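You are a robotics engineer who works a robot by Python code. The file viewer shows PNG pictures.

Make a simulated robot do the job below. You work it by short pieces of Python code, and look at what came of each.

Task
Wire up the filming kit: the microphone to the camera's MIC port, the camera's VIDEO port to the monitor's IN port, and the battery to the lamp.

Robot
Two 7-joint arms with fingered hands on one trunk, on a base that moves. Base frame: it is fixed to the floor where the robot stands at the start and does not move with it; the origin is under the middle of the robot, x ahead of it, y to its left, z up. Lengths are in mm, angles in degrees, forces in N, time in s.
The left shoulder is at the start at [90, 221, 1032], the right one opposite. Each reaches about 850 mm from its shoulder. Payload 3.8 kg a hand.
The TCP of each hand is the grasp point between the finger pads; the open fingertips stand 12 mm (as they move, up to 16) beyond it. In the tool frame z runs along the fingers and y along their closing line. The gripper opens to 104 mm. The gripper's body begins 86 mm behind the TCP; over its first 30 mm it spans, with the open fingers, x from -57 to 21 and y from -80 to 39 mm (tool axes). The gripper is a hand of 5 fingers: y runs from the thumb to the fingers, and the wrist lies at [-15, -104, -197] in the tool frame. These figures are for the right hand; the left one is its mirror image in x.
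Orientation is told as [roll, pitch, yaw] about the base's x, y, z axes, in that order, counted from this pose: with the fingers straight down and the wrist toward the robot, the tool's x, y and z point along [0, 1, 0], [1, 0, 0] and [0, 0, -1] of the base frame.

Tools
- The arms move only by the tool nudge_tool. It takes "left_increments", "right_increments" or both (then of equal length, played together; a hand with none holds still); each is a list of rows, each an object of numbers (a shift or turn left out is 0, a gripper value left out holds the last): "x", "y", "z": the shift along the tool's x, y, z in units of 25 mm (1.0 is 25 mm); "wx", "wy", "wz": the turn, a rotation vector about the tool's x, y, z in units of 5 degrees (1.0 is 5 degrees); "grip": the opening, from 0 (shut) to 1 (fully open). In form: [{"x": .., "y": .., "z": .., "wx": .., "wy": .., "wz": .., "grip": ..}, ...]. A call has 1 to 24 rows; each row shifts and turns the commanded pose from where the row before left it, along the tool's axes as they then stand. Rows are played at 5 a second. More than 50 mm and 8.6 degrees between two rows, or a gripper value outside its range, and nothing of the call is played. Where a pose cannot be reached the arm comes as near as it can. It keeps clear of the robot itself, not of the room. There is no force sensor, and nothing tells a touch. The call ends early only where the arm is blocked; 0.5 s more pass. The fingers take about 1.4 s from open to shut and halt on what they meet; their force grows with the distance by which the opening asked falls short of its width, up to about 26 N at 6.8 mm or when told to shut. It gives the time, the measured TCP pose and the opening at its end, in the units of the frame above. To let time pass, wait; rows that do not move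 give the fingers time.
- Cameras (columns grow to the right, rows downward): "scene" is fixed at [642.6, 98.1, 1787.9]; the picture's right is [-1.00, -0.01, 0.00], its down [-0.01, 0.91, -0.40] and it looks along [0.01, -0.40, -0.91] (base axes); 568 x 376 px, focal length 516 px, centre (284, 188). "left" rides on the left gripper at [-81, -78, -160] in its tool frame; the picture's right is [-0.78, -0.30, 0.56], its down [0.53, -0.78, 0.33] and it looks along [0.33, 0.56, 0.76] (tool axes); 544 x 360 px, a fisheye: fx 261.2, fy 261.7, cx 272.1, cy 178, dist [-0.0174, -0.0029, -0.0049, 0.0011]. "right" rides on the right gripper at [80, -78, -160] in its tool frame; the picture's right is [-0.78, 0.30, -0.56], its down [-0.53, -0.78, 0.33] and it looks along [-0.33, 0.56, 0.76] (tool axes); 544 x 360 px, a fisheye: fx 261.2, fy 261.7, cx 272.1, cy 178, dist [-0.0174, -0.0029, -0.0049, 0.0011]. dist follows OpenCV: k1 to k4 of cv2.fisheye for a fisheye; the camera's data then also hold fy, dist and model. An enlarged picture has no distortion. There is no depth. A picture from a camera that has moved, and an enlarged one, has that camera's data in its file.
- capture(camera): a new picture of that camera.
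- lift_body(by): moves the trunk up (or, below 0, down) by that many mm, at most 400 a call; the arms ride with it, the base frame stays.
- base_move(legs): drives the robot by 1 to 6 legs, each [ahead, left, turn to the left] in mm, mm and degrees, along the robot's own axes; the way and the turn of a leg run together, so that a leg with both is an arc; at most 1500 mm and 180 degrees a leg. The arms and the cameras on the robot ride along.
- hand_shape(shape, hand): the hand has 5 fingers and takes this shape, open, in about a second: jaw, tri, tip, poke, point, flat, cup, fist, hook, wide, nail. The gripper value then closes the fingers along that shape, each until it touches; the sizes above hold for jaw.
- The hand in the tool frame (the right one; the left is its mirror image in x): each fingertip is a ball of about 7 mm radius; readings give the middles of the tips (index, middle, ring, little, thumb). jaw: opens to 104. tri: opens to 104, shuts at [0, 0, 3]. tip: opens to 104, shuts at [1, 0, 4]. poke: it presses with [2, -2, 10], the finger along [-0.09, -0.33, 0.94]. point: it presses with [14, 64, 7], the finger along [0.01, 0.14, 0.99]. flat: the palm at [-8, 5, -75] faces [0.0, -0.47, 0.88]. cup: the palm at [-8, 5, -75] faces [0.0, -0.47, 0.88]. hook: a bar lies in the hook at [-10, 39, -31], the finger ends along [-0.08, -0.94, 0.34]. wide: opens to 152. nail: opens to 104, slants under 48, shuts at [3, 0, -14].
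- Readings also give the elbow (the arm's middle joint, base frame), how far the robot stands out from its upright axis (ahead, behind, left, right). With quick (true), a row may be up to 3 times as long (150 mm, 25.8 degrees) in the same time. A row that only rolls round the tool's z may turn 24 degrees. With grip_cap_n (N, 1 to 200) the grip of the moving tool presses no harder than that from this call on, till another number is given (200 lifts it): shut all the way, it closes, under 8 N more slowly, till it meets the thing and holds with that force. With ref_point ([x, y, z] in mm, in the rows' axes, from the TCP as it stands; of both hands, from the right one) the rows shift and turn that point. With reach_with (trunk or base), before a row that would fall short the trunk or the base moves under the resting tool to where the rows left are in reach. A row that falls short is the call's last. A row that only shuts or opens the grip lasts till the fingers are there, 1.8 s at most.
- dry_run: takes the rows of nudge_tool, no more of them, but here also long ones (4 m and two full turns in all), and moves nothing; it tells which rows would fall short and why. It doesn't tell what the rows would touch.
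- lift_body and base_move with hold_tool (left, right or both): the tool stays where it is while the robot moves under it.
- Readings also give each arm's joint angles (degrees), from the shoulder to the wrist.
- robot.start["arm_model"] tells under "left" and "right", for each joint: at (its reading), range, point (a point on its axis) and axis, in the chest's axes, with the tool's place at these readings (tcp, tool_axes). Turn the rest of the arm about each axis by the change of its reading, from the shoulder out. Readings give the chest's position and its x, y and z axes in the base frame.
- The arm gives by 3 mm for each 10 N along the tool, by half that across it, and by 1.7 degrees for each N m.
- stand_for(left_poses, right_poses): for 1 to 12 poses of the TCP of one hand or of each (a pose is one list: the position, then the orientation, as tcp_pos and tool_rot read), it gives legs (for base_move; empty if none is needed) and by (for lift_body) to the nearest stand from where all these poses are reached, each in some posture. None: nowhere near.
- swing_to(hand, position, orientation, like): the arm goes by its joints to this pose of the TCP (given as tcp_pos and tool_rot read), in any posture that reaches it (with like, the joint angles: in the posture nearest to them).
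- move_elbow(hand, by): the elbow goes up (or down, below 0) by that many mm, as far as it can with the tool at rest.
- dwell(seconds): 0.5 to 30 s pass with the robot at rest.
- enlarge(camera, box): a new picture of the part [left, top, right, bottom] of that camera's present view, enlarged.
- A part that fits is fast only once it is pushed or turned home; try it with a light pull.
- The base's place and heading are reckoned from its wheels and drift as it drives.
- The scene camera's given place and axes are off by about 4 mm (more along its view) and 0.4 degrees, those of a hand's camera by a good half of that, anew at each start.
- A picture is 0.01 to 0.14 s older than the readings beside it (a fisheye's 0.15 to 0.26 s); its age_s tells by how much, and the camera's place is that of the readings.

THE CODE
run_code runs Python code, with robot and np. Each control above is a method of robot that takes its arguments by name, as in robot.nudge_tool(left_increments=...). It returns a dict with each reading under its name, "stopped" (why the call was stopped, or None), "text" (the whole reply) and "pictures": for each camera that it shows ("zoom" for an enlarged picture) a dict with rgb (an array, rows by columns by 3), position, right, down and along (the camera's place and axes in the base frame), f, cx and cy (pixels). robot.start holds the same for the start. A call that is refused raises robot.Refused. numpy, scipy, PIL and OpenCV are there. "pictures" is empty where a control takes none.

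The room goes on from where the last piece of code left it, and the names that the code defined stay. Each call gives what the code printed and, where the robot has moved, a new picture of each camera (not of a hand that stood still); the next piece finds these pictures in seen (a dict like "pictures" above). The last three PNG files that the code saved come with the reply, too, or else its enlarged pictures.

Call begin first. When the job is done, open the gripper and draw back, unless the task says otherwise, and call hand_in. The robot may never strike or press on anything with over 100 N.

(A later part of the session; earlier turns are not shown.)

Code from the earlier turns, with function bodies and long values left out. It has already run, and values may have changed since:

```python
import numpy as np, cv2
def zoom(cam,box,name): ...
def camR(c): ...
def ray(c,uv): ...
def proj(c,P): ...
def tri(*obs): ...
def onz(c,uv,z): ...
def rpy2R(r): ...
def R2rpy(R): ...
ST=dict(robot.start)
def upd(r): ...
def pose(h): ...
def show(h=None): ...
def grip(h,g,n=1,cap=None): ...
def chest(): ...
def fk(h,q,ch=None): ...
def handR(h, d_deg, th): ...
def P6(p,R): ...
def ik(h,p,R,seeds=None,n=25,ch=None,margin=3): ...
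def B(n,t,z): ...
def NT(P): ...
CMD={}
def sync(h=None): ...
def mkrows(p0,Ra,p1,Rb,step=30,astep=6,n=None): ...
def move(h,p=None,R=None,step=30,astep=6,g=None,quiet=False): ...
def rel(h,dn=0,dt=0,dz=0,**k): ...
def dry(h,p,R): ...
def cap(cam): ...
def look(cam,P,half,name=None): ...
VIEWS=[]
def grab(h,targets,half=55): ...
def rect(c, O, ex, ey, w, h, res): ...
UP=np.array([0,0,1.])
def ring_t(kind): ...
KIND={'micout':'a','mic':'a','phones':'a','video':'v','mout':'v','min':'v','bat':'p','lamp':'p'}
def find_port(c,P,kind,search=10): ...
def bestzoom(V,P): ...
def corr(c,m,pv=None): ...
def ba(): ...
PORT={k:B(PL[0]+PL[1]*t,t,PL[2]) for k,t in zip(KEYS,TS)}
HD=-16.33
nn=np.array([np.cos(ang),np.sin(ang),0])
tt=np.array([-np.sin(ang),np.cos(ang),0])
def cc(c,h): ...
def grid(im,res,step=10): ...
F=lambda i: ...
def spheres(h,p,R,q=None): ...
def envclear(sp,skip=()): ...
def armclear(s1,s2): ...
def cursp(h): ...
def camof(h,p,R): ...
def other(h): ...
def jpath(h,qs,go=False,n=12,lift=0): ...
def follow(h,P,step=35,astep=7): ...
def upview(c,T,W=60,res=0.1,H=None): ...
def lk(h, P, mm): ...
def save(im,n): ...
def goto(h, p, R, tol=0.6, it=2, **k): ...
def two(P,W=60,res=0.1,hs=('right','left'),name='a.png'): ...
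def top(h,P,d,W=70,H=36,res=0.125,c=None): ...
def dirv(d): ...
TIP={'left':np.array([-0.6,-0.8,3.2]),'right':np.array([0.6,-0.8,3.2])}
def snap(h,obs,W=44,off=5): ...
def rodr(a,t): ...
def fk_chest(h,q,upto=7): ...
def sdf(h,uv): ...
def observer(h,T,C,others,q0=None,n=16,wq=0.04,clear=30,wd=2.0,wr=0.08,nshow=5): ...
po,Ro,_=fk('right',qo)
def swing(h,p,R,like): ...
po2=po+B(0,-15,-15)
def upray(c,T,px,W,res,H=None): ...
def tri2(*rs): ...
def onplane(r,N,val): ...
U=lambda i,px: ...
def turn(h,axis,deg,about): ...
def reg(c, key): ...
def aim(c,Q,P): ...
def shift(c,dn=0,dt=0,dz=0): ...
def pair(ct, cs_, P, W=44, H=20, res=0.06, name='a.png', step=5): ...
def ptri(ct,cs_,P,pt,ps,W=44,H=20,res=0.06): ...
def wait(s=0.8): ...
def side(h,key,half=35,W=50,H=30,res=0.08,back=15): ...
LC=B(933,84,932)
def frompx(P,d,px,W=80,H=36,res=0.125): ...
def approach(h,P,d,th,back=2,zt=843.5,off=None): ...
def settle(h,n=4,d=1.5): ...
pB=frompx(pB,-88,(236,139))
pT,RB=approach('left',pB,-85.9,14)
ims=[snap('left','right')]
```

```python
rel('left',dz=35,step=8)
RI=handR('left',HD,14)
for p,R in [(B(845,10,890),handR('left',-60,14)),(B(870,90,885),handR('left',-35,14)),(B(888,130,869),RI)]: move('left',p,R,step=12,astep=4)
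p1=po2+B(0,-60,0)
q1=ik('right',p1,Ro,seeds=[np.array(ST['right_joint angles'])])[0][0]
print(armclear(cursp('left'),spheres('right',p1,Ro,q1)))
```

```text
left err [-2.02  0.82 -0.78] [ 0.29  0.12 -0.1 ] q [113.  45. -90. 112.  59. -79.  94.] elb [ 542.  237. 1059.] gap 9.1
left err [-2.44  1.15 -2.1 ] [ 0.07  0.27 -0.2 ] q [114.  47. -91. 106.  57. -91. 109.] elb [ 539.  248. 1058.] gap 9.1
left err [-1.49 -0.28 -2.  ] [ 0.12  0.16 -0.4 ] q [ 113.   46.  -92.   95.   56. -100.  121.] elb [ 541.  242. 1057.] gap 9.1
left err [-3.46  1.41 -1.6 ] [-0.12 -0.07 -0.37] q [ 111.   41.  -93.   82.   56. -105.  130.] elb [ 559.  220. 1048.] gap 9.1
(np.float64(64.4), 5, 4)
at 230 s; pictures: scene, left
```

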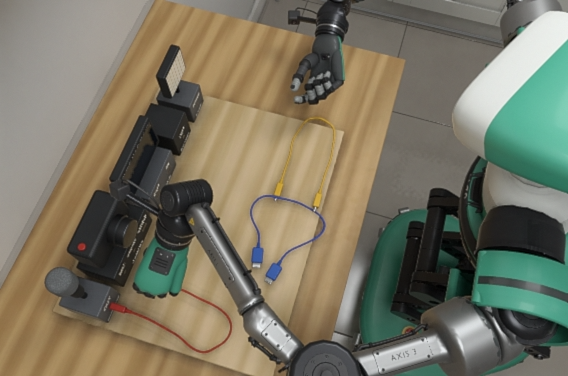

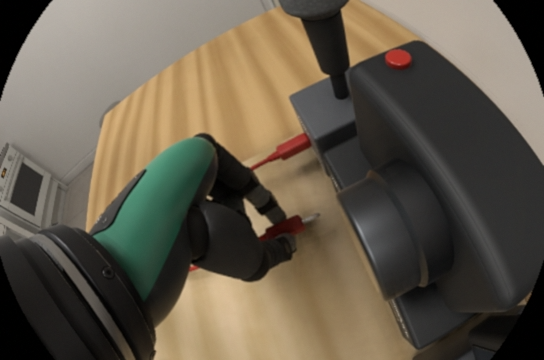

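```python
move('right',p1,Ro,step=25)
rel('left',dn=4); wait()
Tm=PORT['mic']
cr=lk('right',Tm-nn*15,40); raw=cr; cr,d,s=reg(cr,'mic'); print(d,s); SH=NT(cr['position']-raw['position'])
cl=lk('left',Tm+tt*35-nn*15,65)
save(grid(rect(cl,Tm+tt*32-nn*20,nn,-tt,70,90,0.1),0.1),'b.png')
pair(cl,cr,Tm,W=50)
```

```text
right err [ 0.82  0.31 -0.8 ] [ 0.13 -0.01  0.17] q [ 110.   31. -104.  102.   -5.   21.  -59.] elb [ 582. -514. 1042.] gap 10.5
left err [-1.7   1.64 -1.1 ] [-0.    0.   -0.37] q [ 111.   40.  -93.   80.   56. -104.  130.] elb [ 560.  216. 1051.] gap 9.1
[0.   0.23 2.77] 0.8274627327919006
at 235 s; pictures: scene, right, left, b.png, a.png
```

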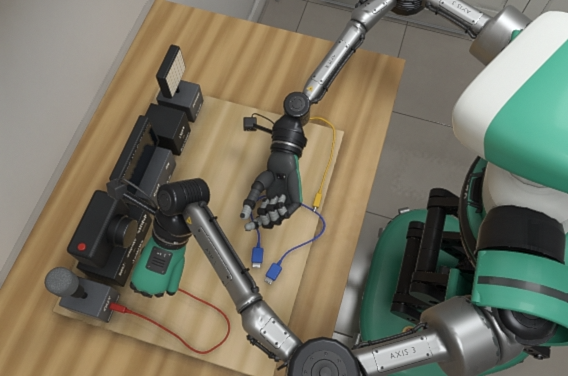

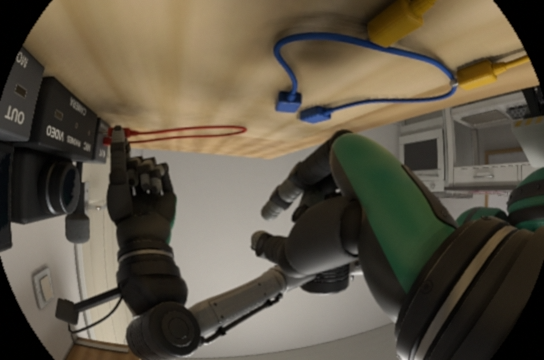

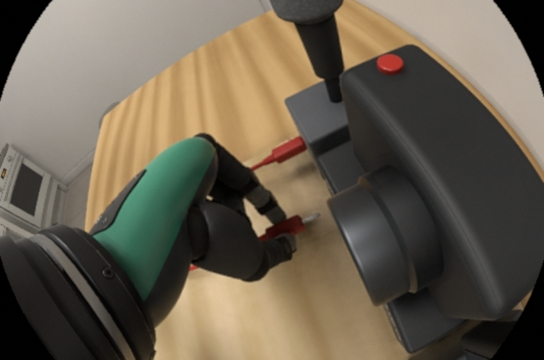

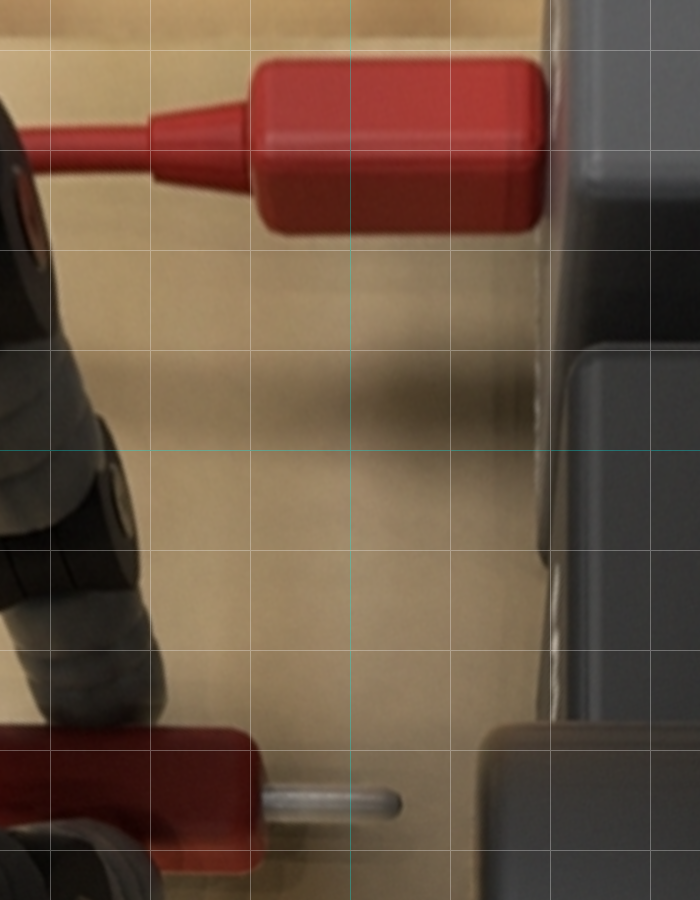

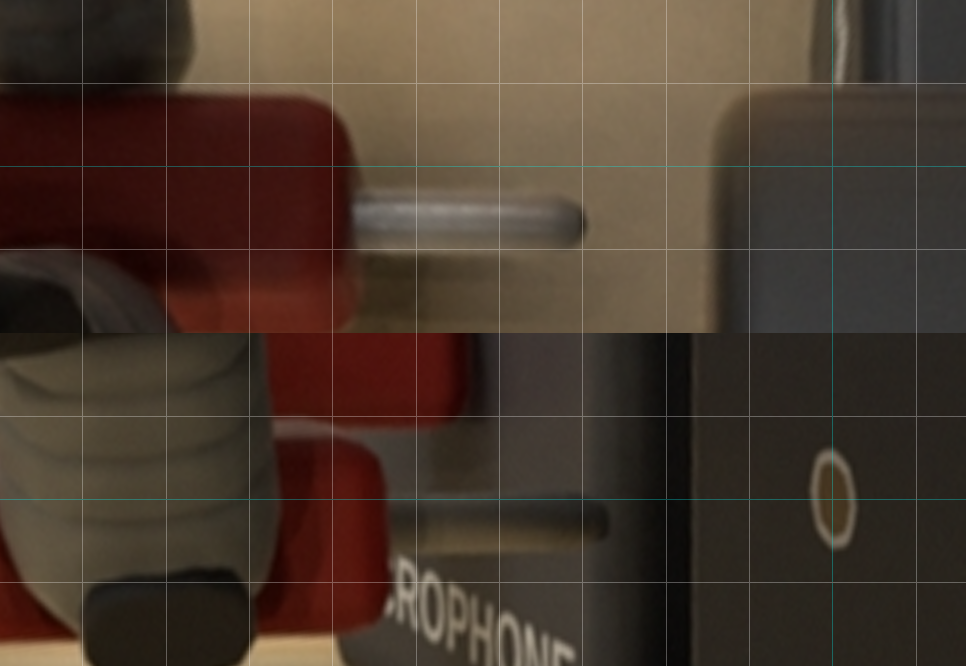

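```python
cl2=shift(cl,0.2,1.1)
X=ptri(cl2,cr,Tm,(587,223),(610,523),W=50) if False else None
# the picture above was drawn with the unshifted camera
def ptri2(ct,sh,cs_,P,pt,ps,W=50,H=20,res=0.06):
    x0=(int(2*W/res)-1)/2; y0=(int(H/res)-1)/2; hh=int(H/res)
    A=P+nn*(pt[0]-x0)*res-tt*(pt[1]-y0)*res; Bq=P+nn*(ps[0]-x0)*res-UP*(ps[1]-hh-y0)*res
    rs=[(c['position']+B(*s),(Q-c['position'])/np.linalg.norm(Q-c['position'])) for c,Q,s in ((ct,A,sh),(cs_,Bq,(0,0,0)))]
    X,e=tri2(*rs); print('rel port',NT(X-P),'miss',e[0].round(2)); return X
X=ptri2(cl,(0.2,1.1,0),cr,Tm,(587,223),(610,523)); X0=ptri2(cl,(0.2,1.1,0),cr,Tm,(355,216),(390,526))
turn('left',UP,1.3,X)
d=NT(Tm-X); rel('left',dn=d[0]-11,dt=d[1],dz=d[2],step=3); wait()
cr=lk('right',Tm-nn*15,40); cr,d,s=reg(cr,'mic'); print(d,s)
cl=lk('left',Tm+tt*35-nn*15,65)
save(grid(rect(cl,Tm+tt*32-nn*20,nn,-tt,70,90,0.1),0.1),'b.png')
pair(cl,cr,Tm,W=50)
```

```text
rel port [-14.36  -2.    -1.02] miss 0.22
rel port [-27.9   -1.78  -1.07] miss 0.71
left err [ 0.2  0.6 -1.2] [-0.12 -0.07 -0.07] q [ 111.   39.  -93.   80.   56. -105.  131.] elb [ 562.  212. 1050.] gap 9.1
left err [-1.01  1.22  0.08] [-0.12 -0.07 -0.07] q [ 111.   39.  -93.   78.   56. -105.  130.] elb [ 560.  213. 1051.] gap 9.1
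[0.   0.08 2.77] 0.8229529857635498
at 237 s; pictures: scene, left, b.png, a.png
```

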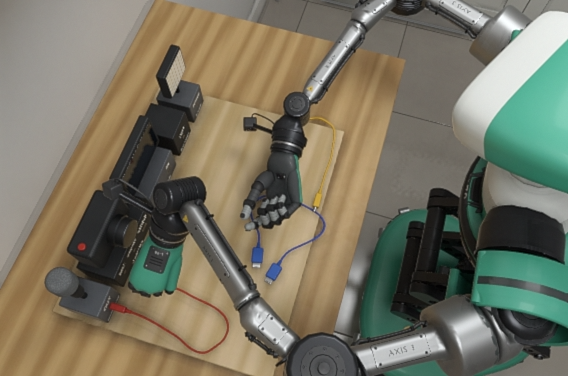

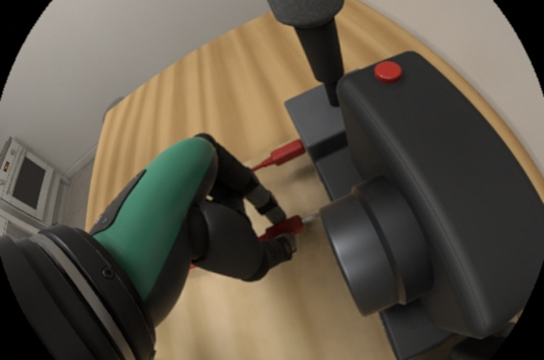

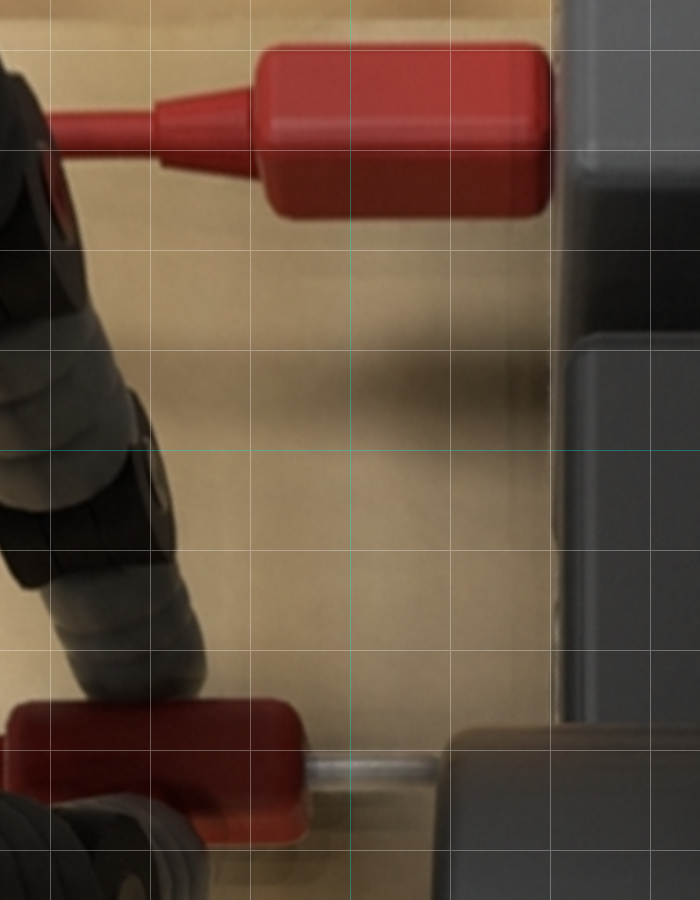

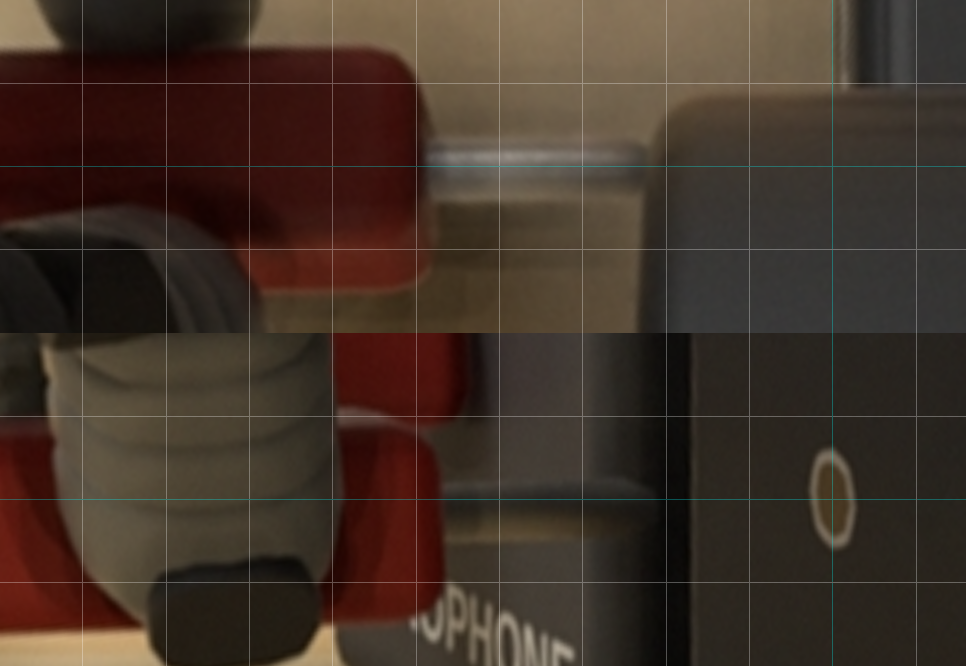

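```python
rel('left',dt=0.35,dz=0.55,dn=9.5,step=2); wait(0.6)
ims=[side('right','mic',H=24)]
rel('left',dn=4.5,step=1); wait(0.6); ims.append(side('right','mic',H=24))
save(np.vstack(ims),'a.png')
```

```text
left err [-0.65 -0.41 -1.97] [-0.12 -0.07 -0.07] q [ 111.   37.  -92.   75.   56. -104.  129.] elb [ 568.  205. 1052.] gap 9.1
left err [-1.13 -0.28 -0.77] [-0.12 -0.07 -0.07] q [ 111.   36.  -92.   74.   56. -104.  128.] elb [ 568.  201. 1050.] gap 9.1
at 241 s; pictures: scene, left, a.png
```

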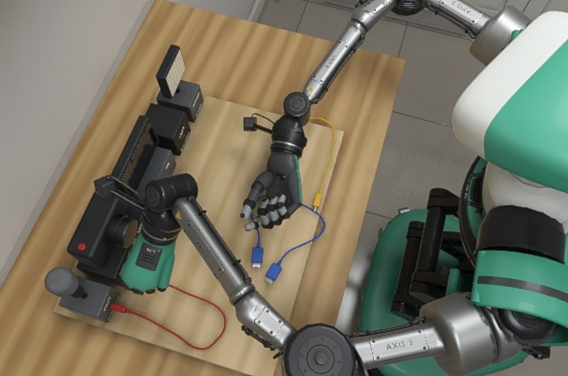

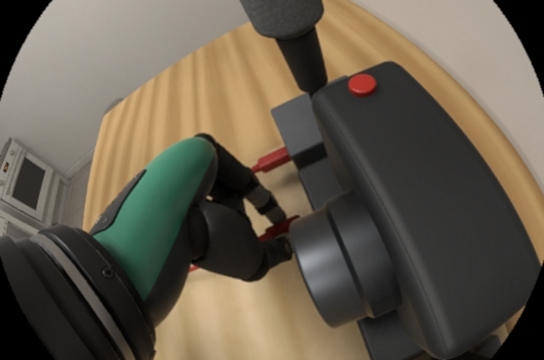

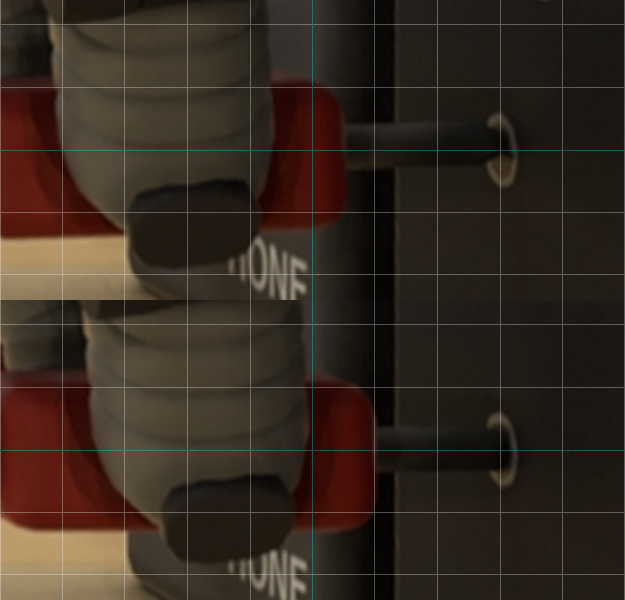

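```python
ims=[]
rel('left',dn=5,step=1); wait(0.5); ims.append(side('right','mic',H=24))
grip('left',0,n=2,cap=16)
for d in (4,3):
    rel('left',dn=d,step=1); wait(0.5); ims.append(side('right','mic',H=24))
save(np.vstack(ims),'a.png')
c=lk('left',LC,60); save(grid(rect(c,LC+tt*15,nn,-tt,70,90,0.15),0.15),'b.png')
```

```text
left err [-1.22  0.74 -1.67] [-0.03 -0.1  -0.17] q [ 111.   35.  -92.   72.   56. -103.  127.] elb [ 572.  197. 1047.] gap 8.2
left err [-2.39  1.05 -0.87] [0.03 0.1  0.03] q [ 111.   35.  -92.   71.   56. -103.  127.] elb [ 573.  197. 1048.] gap 7.1
left err [-4.9   0.46  0.03] [0.05 0.19 0.03] q [ 111.   34.  -92.   70.   55. -103.  126.] elb [ 577.  191. 1051.] gap 7.3
at 246 s; pictures: scene, left, a.png, b.png
```

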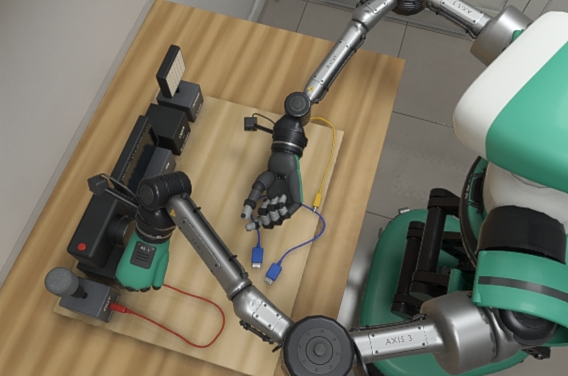

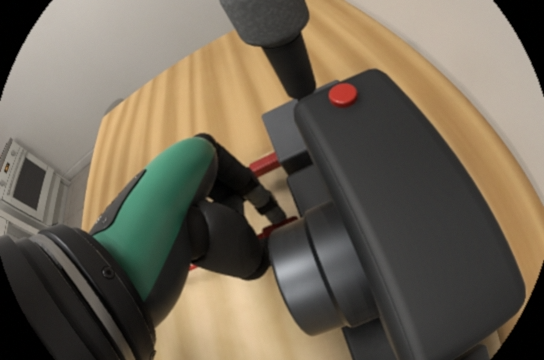

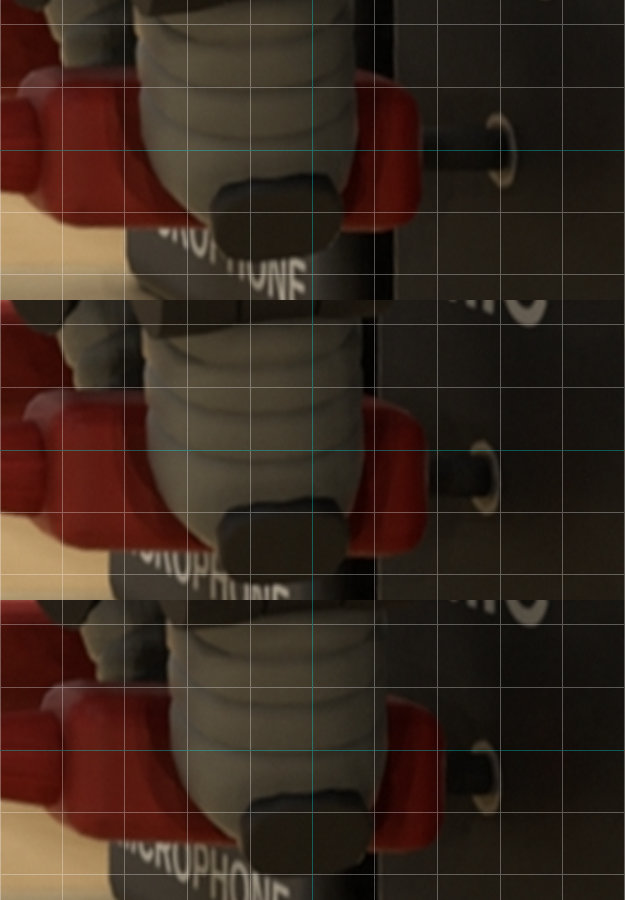

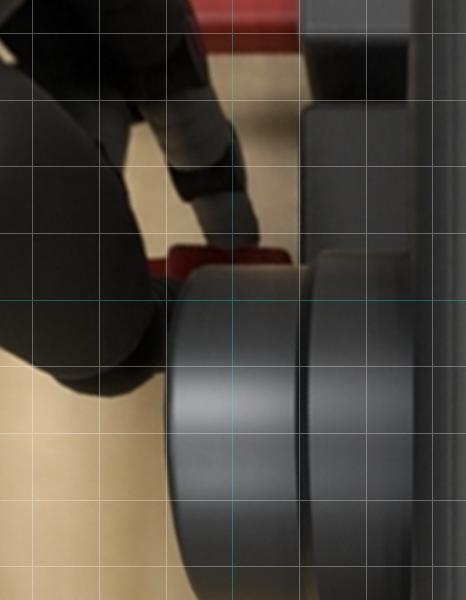

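```python
ims=[]
rel('left',dn=-1.5,dz=-1.8,step=1); wait(0.5); ims.append(side('right','mic',H=24))
rel('left',dn=3.5,step=1); wait(0.5); ims.append(side('right','mic',H=24))
save(np.vstack(ims),'a.png')
```

```text
left err [-2.92 -0.12  0.33] [ 0.05  0.19 -0.07] q [ 111.   34.  -94.   70.   56. -102.  127.] elb [ 574.  191. 1053.] gap 6.9
left err [-6.14 -0.35  1.23] [0.05 0.19 0.03] q [ 111.   34.  -94.   69.   56. -102.  127.] elb [ 573.  189. 1052.] gap 6.9
at 249 s; pictures: scene, a.png
```

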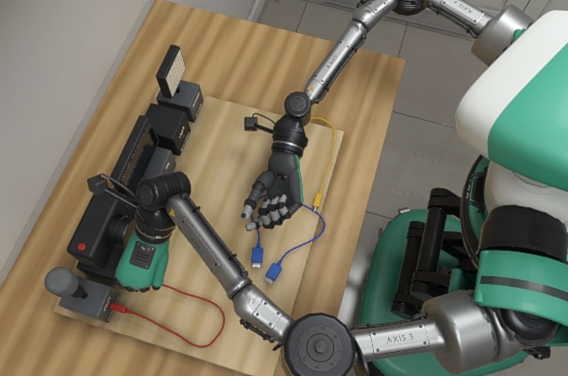

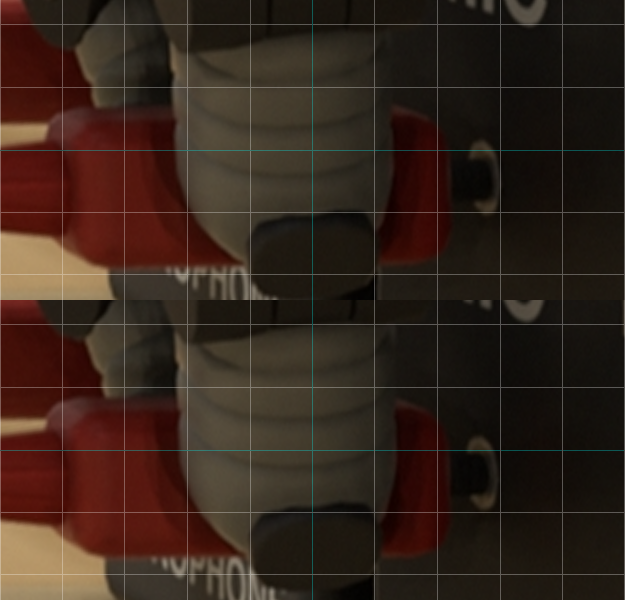

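```python
ims=[]
for d in (1.5,1.5,1.5):
    rel('left',dn=d,step=1); wait(0.5); ims.append(side('right','mic',H=24))
save(np.vstack(ims),'a.png')
```

```text
left err [-4.12  0.78  0.03] [ 0.05  0.19 -0.07] q [ 111.   33.  -94.   68.   56. -102.  126.] elb [ 578.  187. 1051.] gap 6.4
left err [-5.4   0.74  0.03] [0.15 0.17 0.03] q [ 111.   33.  -94.   67.   56. -102.  126.] elb [ 576.  187. 1054.] gap 6.5
left err [-5.58 -0.22  1.43] [-0.02  0.32 -0.07] q [ 111.   33.  -94.   67.   56. -102.  126.] elb [ 578.  187. 1052.] gap 6.5
at 253 s; pictures: scene, left, a.png
```

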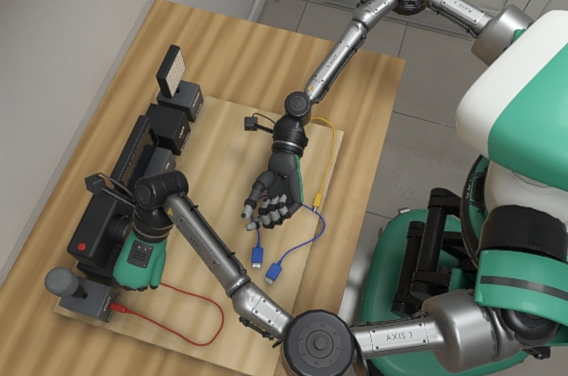

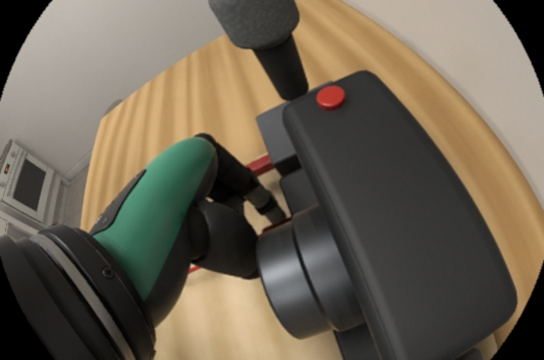

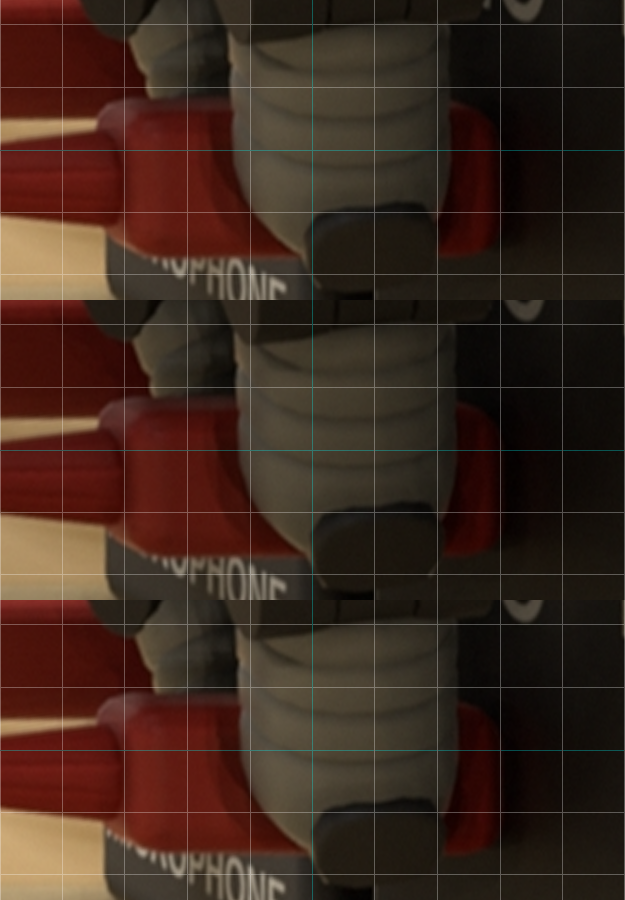

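```python
def release(h,key,g=0.24,back=5,obs=None):
    obs=obs or other(h); ims=[]
    rel(h,dn=-back,step=1.5); grip(h,0,n=2,cap=6)
    rel(h,dn=-2.0,step=1); wait(0.5); ims.append(side(obs,key,H=24))
    rel(h,dn=1.5,step=1,quiet=True)
    grip(h,g,n=3); wait(0.5)
    rel(h,dn=-12,dz=22,step=6,quiet=True); rel(h,dn=-40,dz=25,step=15); wait(0.5); ims.append(side(obs,key,H=24))
    save(np.vstack(ims),'a.png')
release('left','mic')
c=lk('left',(PORT['mic']+PORT['micout'])/2-nn*15,65); save(grid(rect(c,(PORT['mic']+PORT['micout'])/2-nn*15,-tt,-nn,100,60,0.12),0.12),'b.png')
```

```text
left err [-2.48 -0.47  0.63] [ 0.05  0.19 -0.17] q [ 111.   33.  -94.   68.   56. -102.  126.] elb [ 576.  189. 1054.] gap 6.5
left err [-0.42  0.38  0.03] [-0.12 -0.07 -0.07] q [ 111.   34.  -93.   69.   56. -102.  127.] elb [ 573.  189. 1053.] gap 7.9
left err [-1.76  0.93 -0.87] [-0.03 -0.1  -0.07] q [ 116.   42.  -92.   85.   60. -110.  130.] elb [ 550.  223. 1069.] gap 23.7
at 262 s; pictures: scene, left, a.png, b.png
```

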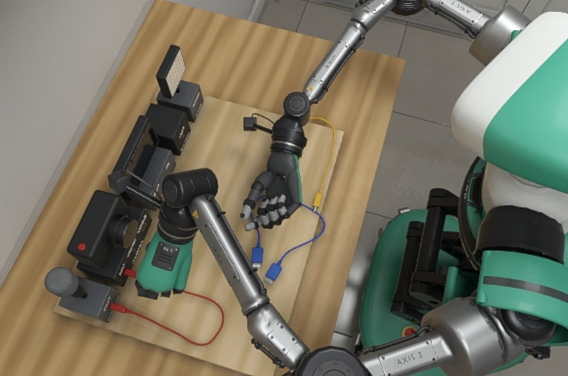

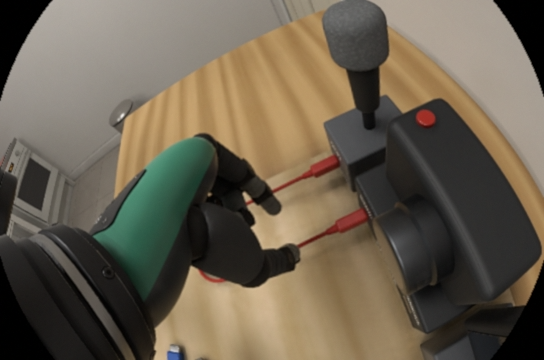

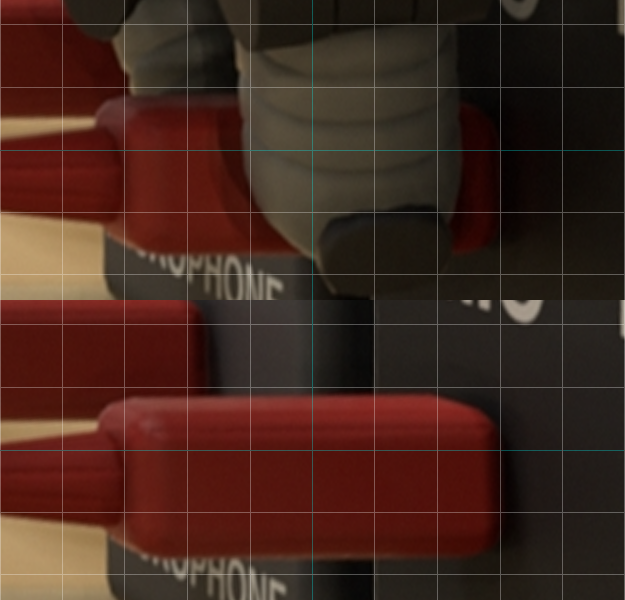

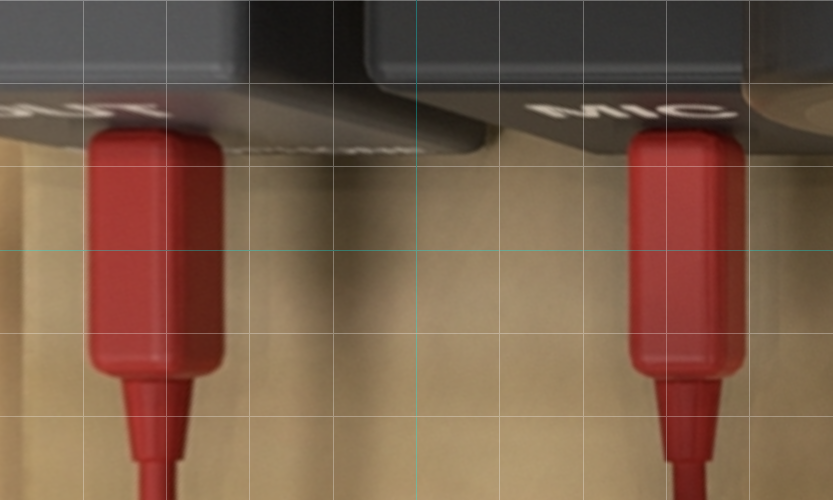

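```python
move('right',CMD['right'][0]+B(-30,-200,20)); rel('right',dz=90)
move('left',B(780,170,960),handR('left',-70,14)); wait()
pb=np.array([695.,-175,839])
c=lk('left',pb,60); save(grid(rect(c,pb,-tt,-nn,110,110,0.14),0.14),'a.png'); print(NT(pb))
cp,cR=chest(); ch=(cp+tt*415,cR)
for nm,p,d in [('pick',B(730,25,846),88),('pick2',B(695,45,846),60),('video',B(922,41,867),HD),('in',B(922,-85,867),HD)]:
    print(nm,[(q.round(),NT(e).round()) for q,e in ik('right',p,handR('right',d,14),seeds=[np.array([112,42,-92,95,55,-90,110.]),np.array([112,42,-92,95,-125,90,-70.])],ch=ch)])
```

```text
right err [ 2.05  0.46 -0.5 ] [-0.02  0.04  0.01] q [ 115.   67. -106.  117.  -11.   42.  -59.] elb [ 454. -648. 1043.] gap 10.5
right err [0.59 0.14 0.5 ] [-0.02  0.04  0.01] q [ 128.   67. -105.  117.  -10.   45.  -45.] elb [ 450. -648. 1076.] gap 10.5
left err [-0.16  1.49 -1.5 ] [ 0.29 -0.21 -0.3 ] q [121.  80. -86. 117.  68. -83.  77.] elb [ 394.  333. 1054.] gap 23.4
[716.17  27.47 839.  ]
pick [(array([108.,  83., -91., 125.,  82., -52.,  36.]), array([ 382., -260., 1031.])), (array([ 108.,   83.,  -91.,  125.,  -98.,   52., -144.]), array([ 382., -260., 1031.]))]
pick2 []
video [(array([ 112.,   21.,  -95.,   64.,   60., -105.,  132.]), array([ 598.,  -54., 1055.])), (array([ 113.,   21.,  -97.,   64., -119.,  104.,  -47.]), array([ 597.,  -54., 1059.]))]
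in [(array([111.,  37., -94.,  69.,  55., -99., 123.]), array([ 565., -128., 1049.])), (array([ 117.,   37., -103.,   69., -118.,   96.,  -55.]), array([ 565., -126., 1070.]))]
at 268 s; pictures: scene, right, left, a.png
```

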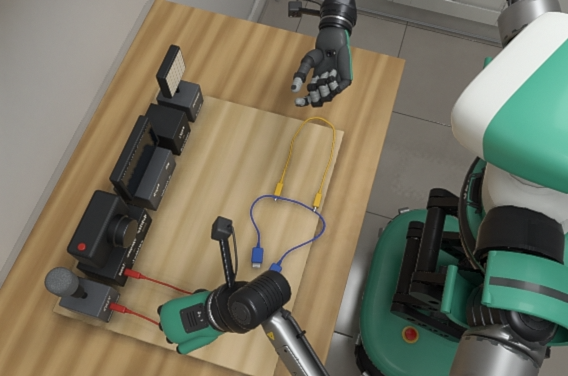

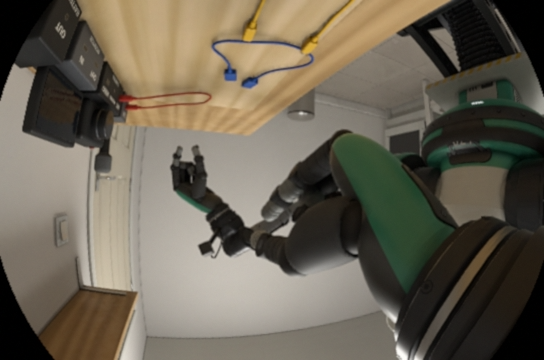

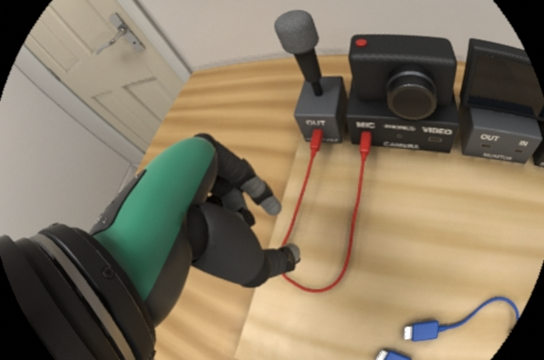

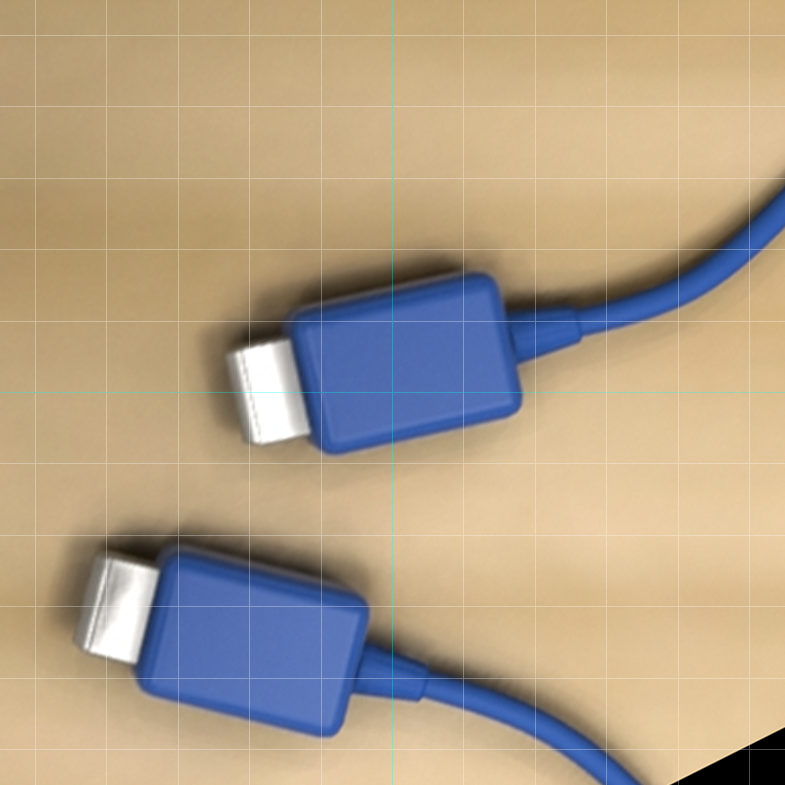

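```python
print(ST['robot x, y, heading'])
r=upd(robot.base_move(legs=[[0,365,0]])); sync(); print(ST['robot x, y, heading'],NT(np.r_[ST['robot x, y, heading'][:2],0])); show()
```

```text
[170.3, -224.8, -16.3]
[274.7, 128.1, -16.2] [227.6  200.17   0.  ]
left [898.8, 298.5, 958.3] [-13.8, -0.2, 20.0] gap 23.4 q [121.3, 79.6, -85.7, 117.1, 68.5, -83.1, 77.3] elb [577.5, 561.7, 1055.0]
right [728.6, -38.5, 1057.6] [-124.1, 54.7, 118.2] gap 10.5 q [128.2, 67.4, -104.8, 117.0, -10.4, 45.0, -45.3] elb [351.0, -394.5, 1075.1]
at 271 s; pictures: scene, right, left
```

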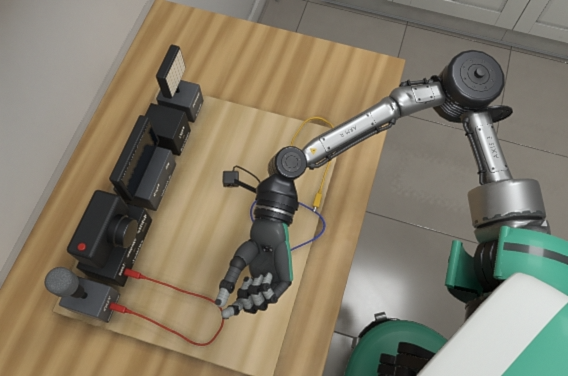

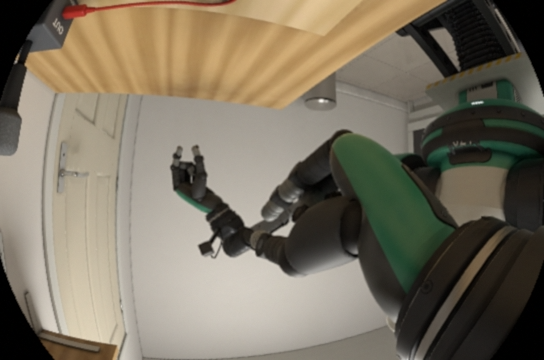

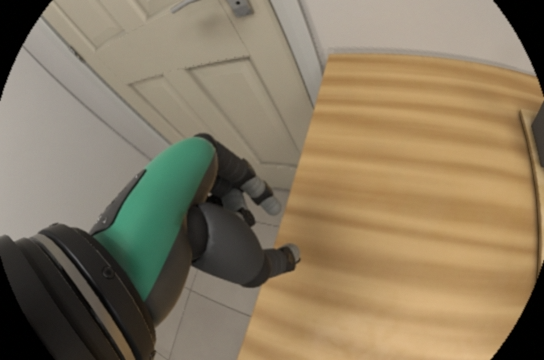

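```python
pr=B(760,-60,980); Rr=handR('right',70,14)
sol=ik('right',pr,Rr,seeds=[np.array([120,70,-92,115,70,-70,60.])]); print(sol)
jpath('right',[sol[0][0]],go=True,lift=30)
Mt=np.eye(3)-2*np.outer(tt,tt)
RoL=Mt@Ro@np.diag([-1,1,1.]); print(np.linalg.det(RoL))
pl=B(730,400,1040); sol=ik('left',pl,RoL,seeds=[np.array([125,60,-104,115,-10,40,-45.])]); print(sol)
jpath('left',[sol[0][0]],go=True,lift=40)
```

```text
[(array([125.02,  77.8 , -85.84, 117.38,  86.2 , -72.74,  50.27]), array([ 300.85, -402.42, 1061.07]))]
path clear [(np.float64(108.8), (4, 6)), (np.float64(265.4), 4, 8)]
right err [ 1.53 -0.84 -0.5 ] q [ 150.   77. -112.  117.   90.  -68.   50.] elb [ 392. -299. 1083.] (np.float64(132.0), (4, 10))
0.9999530543166908
[(array([ 125.77,   81.15, -104.2 ,  101.24,  -11.57,   73.31,  -52.25]), array([ 570.77,  566.4 , 1044.11]))]
path clear [(np.float64(137.0), (2, 10)), (np.float64(326.2), 17, 17)]
STOPPED: stopped in row 10 (left hand): the arm was blocked; the commanded pose is now the measured one
clock: 287.3
left_tcp_pos: [868.4, 167.5, 1096.1]
left_tool_rot: [120.1, 36.8, -137.4]
left_finger_gap: 23.4
left_shape: tip
left_fingertips: [[0.5, 20.3, 4.6], [8.6, -3.8, -46.9], [26.1, -7.1, -55.8], [36.1, -7.7, -61.5], [0.2, -21.2, 3.8]]
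left_joint angles: [53.2, 28.2, 13.3, 101.9, 108.9, -90.1, -172.9]
left_elbow: [629.9, 402.4, 845.8]
left hand out of reach, approached as far as the arm can: row 10 (row 10: joint 6, 7 at its end (1 is at the shoulder); short by 19.0 mm and 7.0 degrees)
right_tcp_pos: [712.1, -271.8, 979.2]
right_tool_rot: [14.1, -0.3, -19.7]
right_finger_gap: 10.5
right_shape: tip
right_fingertips: [[0.9, 12.4, 3.8], [-8.6, -3.2, -47.3], [-24.7, -7.2, -55.3], [-37.4, -8.2, -60.8], [0.1, -12.4, 3.5]]
right_joint angles: [146.2, 77.2, -109.1, 117.2, 89.0, -68.0, 50.1]
right_elbow: [292.2, -401.8, 1082.0]
left joints allow a turn about the tool's z of: [0.0, -220.0]
trunk travel left (down, up): [-124.0, 333.0]
robot x, y, heading: [274.3, 127.9, -16.1]
stands out: [585.0, 372.0, 459.0, 569.0]
chest position: [322.2, 112.2, 1041.6]
chest axes: [[0.9206, -0.2682, -0.2838], [0.2797, 0.9601, 0.0001], [0.2725, -0.0795, 0.9589]]
stopped in row 10 (left hand): the arm was blocked; the commanded pose is now the measured one
at 287 s; pictures: scene, right, left
```

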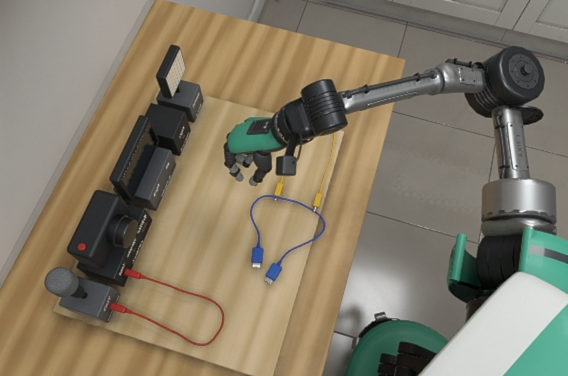

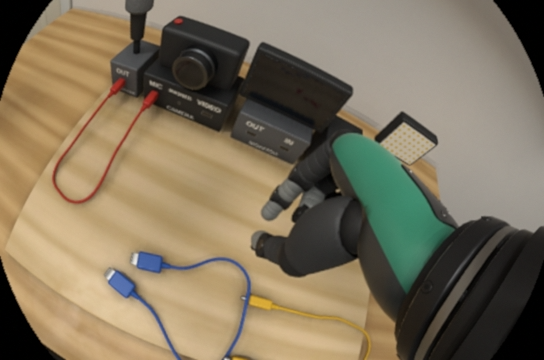

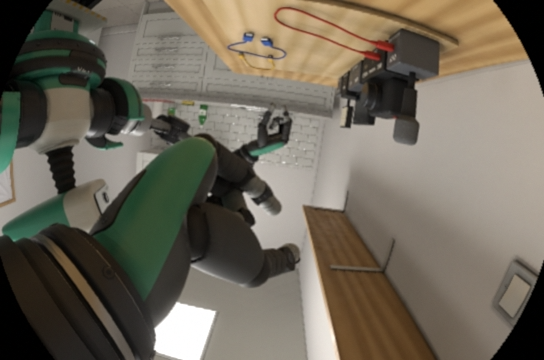

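```python
print(NT(ST['left_elbow']))
r=upd(robot.lift_body(by=90)); sync(); show(); print(NT(ST['left_elbow']),ST['chest position'])
pl=B(730,400,1110); sol=ik('left',pl,RoL,seeds=[np.array([125,60,-104,115,-10,40,-45.])]); print(sol)
jpath('left',[sol[0][0]])
```

```text
[491.35 563.27 845.8 ]
STOPPED: the arm was blocked; the commanded pose is now the measured one
left [868.9, 171.7, 1096.0] [119.9, 36.8, -137.4] gap 23.4 q [52.9, 25.8, 15.1, 101.4, 106.9, -92.7, -173.0] elb [626.8, 391.4, 845.5]
right [712.8, -271.4, 989.3] [14.2, -0.6, -19.6] gap 10.5 q [144.9, 77.3, -107.7, 117.1, 89.0, -68.4, 50.1] elb [292.9, -400.8, 1086.1]
[491.46 551.85 845.5 ] [319.0, 113.0, 1047.3]
[(array([ 130.39,   77.98, -101.26,   97.42,  -10.63,   75.96,  -44.51]), array([ 574.96,  560.33, 1067.86]))]
path clear [(np.float64(-14.8), (10, 10)), (np.float64(326.2), 17, 17)]
at 288 s; pictures: scene, right, left
```

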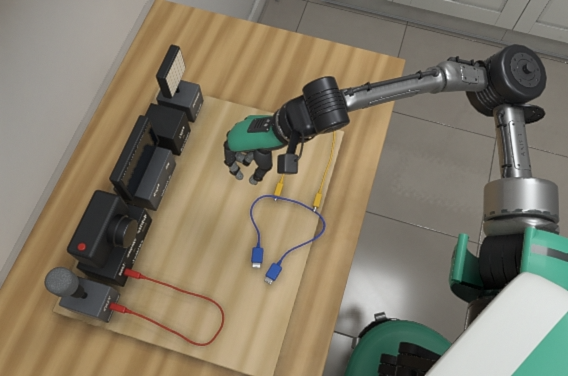

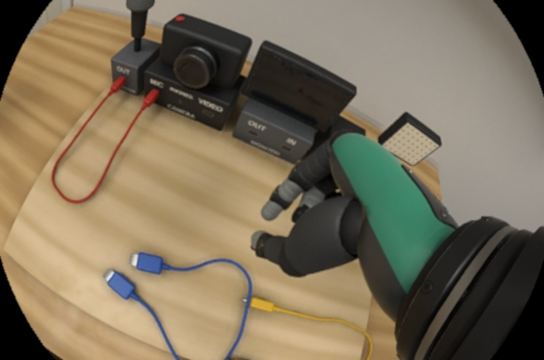

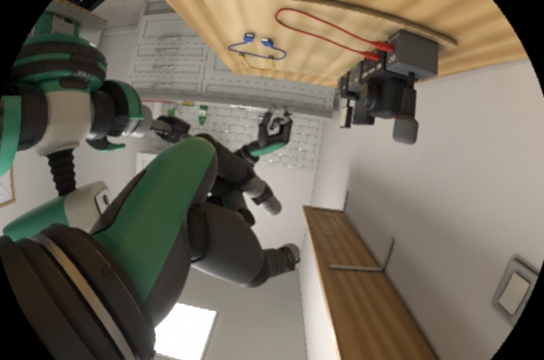

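```python
r=upd(robot.base_move(legs=[[-100,0,0]])); sync(); show(); print(NT(ST['left_elbow']),ST['chest position'],ST['robot x, y, heading'])
pl=B(640,400,1100); sol=ik('left',pl,RoL,seeds=[np.array([125,60,-104,115,-10,40,-45.])]); print(sol)
jpath('left',[sol[0][0]])
q0=np.array(ST['left_joint angles'])
for a in np.linspace(0,1,9):
    p,R,pts=fk('left',q0*(1-a)+sol[0][0]*a); print(NT(p).round(),NT(pts[3]).round())
```

```text
left [773.2, 199.8, 1094.7] [119.7, 36.9, -137.6] gap 23.4 q [52.9, 25.9, 15.2, 101.5, 107.0, -92.8, -173.0] elb [533.8, 420.8, 845.0]
right [617.1, -243.0, 981.8] [14.2, -0.4, -19.8] gap 10.5 q [144.1, 77.3, -107.7, 117.1, 88.6, -67.9, 50.1] elb [195.2, -370.6, 1084.1]
[393.95 553.91 845.  ] [224.2, 140.0, 1046.5] [175.8, 156.1, -16.0]
[(array([ 129.43,   76.95, -101.91,   95.89,  -10.43,   76.03,  -46.28]), array([ 485.39,  583.92, 1067.17]))]
path clear [(np.float64(67.7), (10, 10)), (np.float64(326.2), 17, 17)]
[ 685.  408. 1095.] [391. 554. 845.]
[ 764.  392. 1140.] [412. 575. 887.]
[ 812.  398. 1197.] [422. 596. 929.]
[ 822.  405. 1263.] [421. 616. 969.]
[ 799.  398. 1316.] [ 410.  635. 1005.]
[ 758.  375. 1332.] [ 390.  653. 1034.]
[ 717.  354. 1295.] [ 364.  670. 1055.]
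[ 681.  358. 1211.] [ 334.  685. 1067.]
[ 640.  400. 1100.] [ 302.  697. 1067.]
at 290 s; pictures: scene, right, left
```

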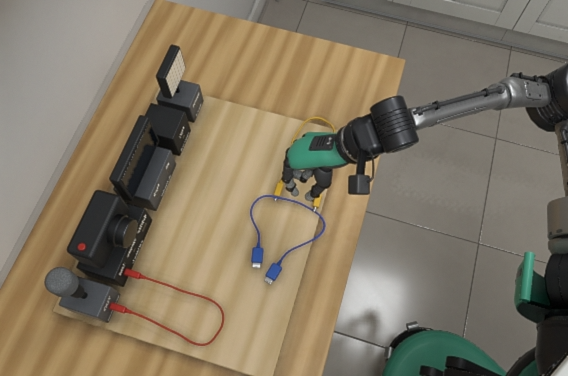

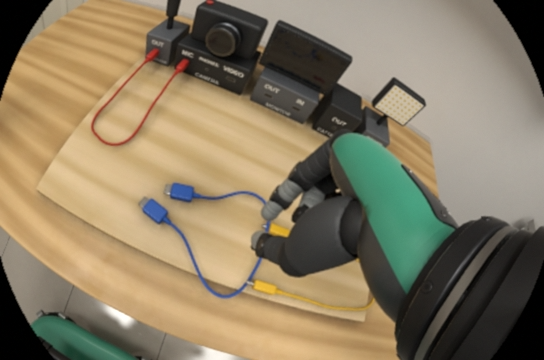

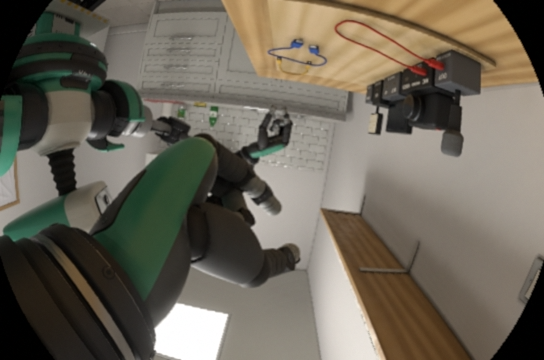

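```python
swing('left',pl,RoL,sol[0][0]); print(ST['chest position'],ST['trunk travel left (down, up)'])
```

```text
left [ 641.59  399.72 1098.3 ] [118.  77. -90.  96. -13.  76. -45.] elb [ 304.  696. 1059.]
[222.2, 140.2, 1050.5] [-133.0, 323.0]
at 294 s; pictures: scene, left
```

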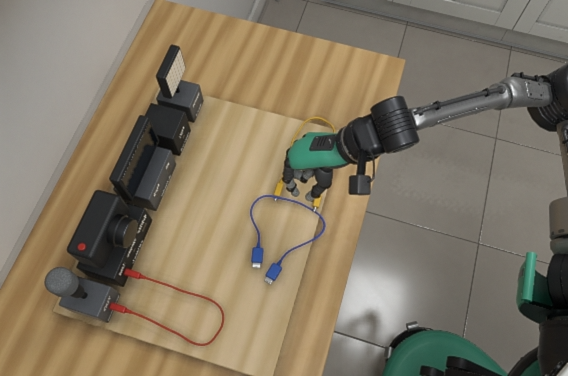

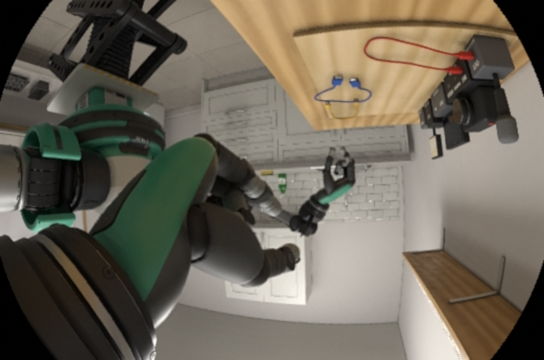

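```python
r=upd(robot.base_move(legs=[[98,0,0]])); sync(); print(ST['robot x, y, heading'],NT(np.r_[ST['robot x, y, heading'][:2],0]))
OLDV=VIEWS; VIEWS=[]
def grabports(h,keys):
    wait(0.6); z=[]; c=cap(h)
    for k in keys:
        uv=proj(c,PORT[k])
        if sdf(h,uv)<15: continue
        half=32; u=np.clip(uv[0],half,544-half); v=np.clip(uv[1],half,360-half)
        z.append((k,robot.enlarge(camera=h,box=[int(round(x)) for x in (u-half,v-half,u+half,v+half)])['pictures']['zoom']))
    VIEWS.append(dict(h=h,full=c,z=z))
    for k,a in z:
        Q,s=find_port(cc(a,h),PORT[k],KIND[k]); print(h,k,NT(Q-PORT[k]),round(s,2))
KS=['phones','video','mout','min','bat','lamp']
grabports('right',KS)
move('right',B(790,-200,930),handR('right',65,14)); grabports('right',KS)
move('right',B(830,-60,920),handR('right',40,14)); grabports('right',KS)
```

```text
[266.9, 129.0, -16.2] [219.86 198.84   0.  ]
right phones [ 0.    2.03 -0.08] 0.87
right video [ 0.    2.03 -0.08] 0.81
right mout [-0.    1.72  0.08] 0.85
right err [-2.83  0.79  1.7 ] [ 0.23 -0.22  0.  ] q [ 136.   86. -107.  102.   90.  -63.   31.] elb [ 355. -309. 1050.] gap 10.5
right phones [ 0.    3.68 -1.42] 0.88
right video [ 0.    3.23 -1.27] 0.83
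right mout [ 0.    2.63 -1.27] 0.84
right min [-0.    2.32 -1.42] 0.85
right bat [ 0.    1.88 -1.27] 0.82
right err [-1.17 -2.58  1.8 ] [ 0.08  0.06 -0.1 ] q [ 138.   62. -113.  110.   69.  -72.   89.] elb [ 452. -270. 1103.] gap 10.5
right phones [-0.    2.77 -2.33] 0.87
right video [ 0.    2.48 -2.17] 0.82
right mout [ 0.    2.02 -2.17] 0.85
right min [-0.    1.58 -2.33] 0.86
at 301 s; pictures: scene, right, left, 509_zoom.png, 510_zoom.png, 511_zoom.png
```

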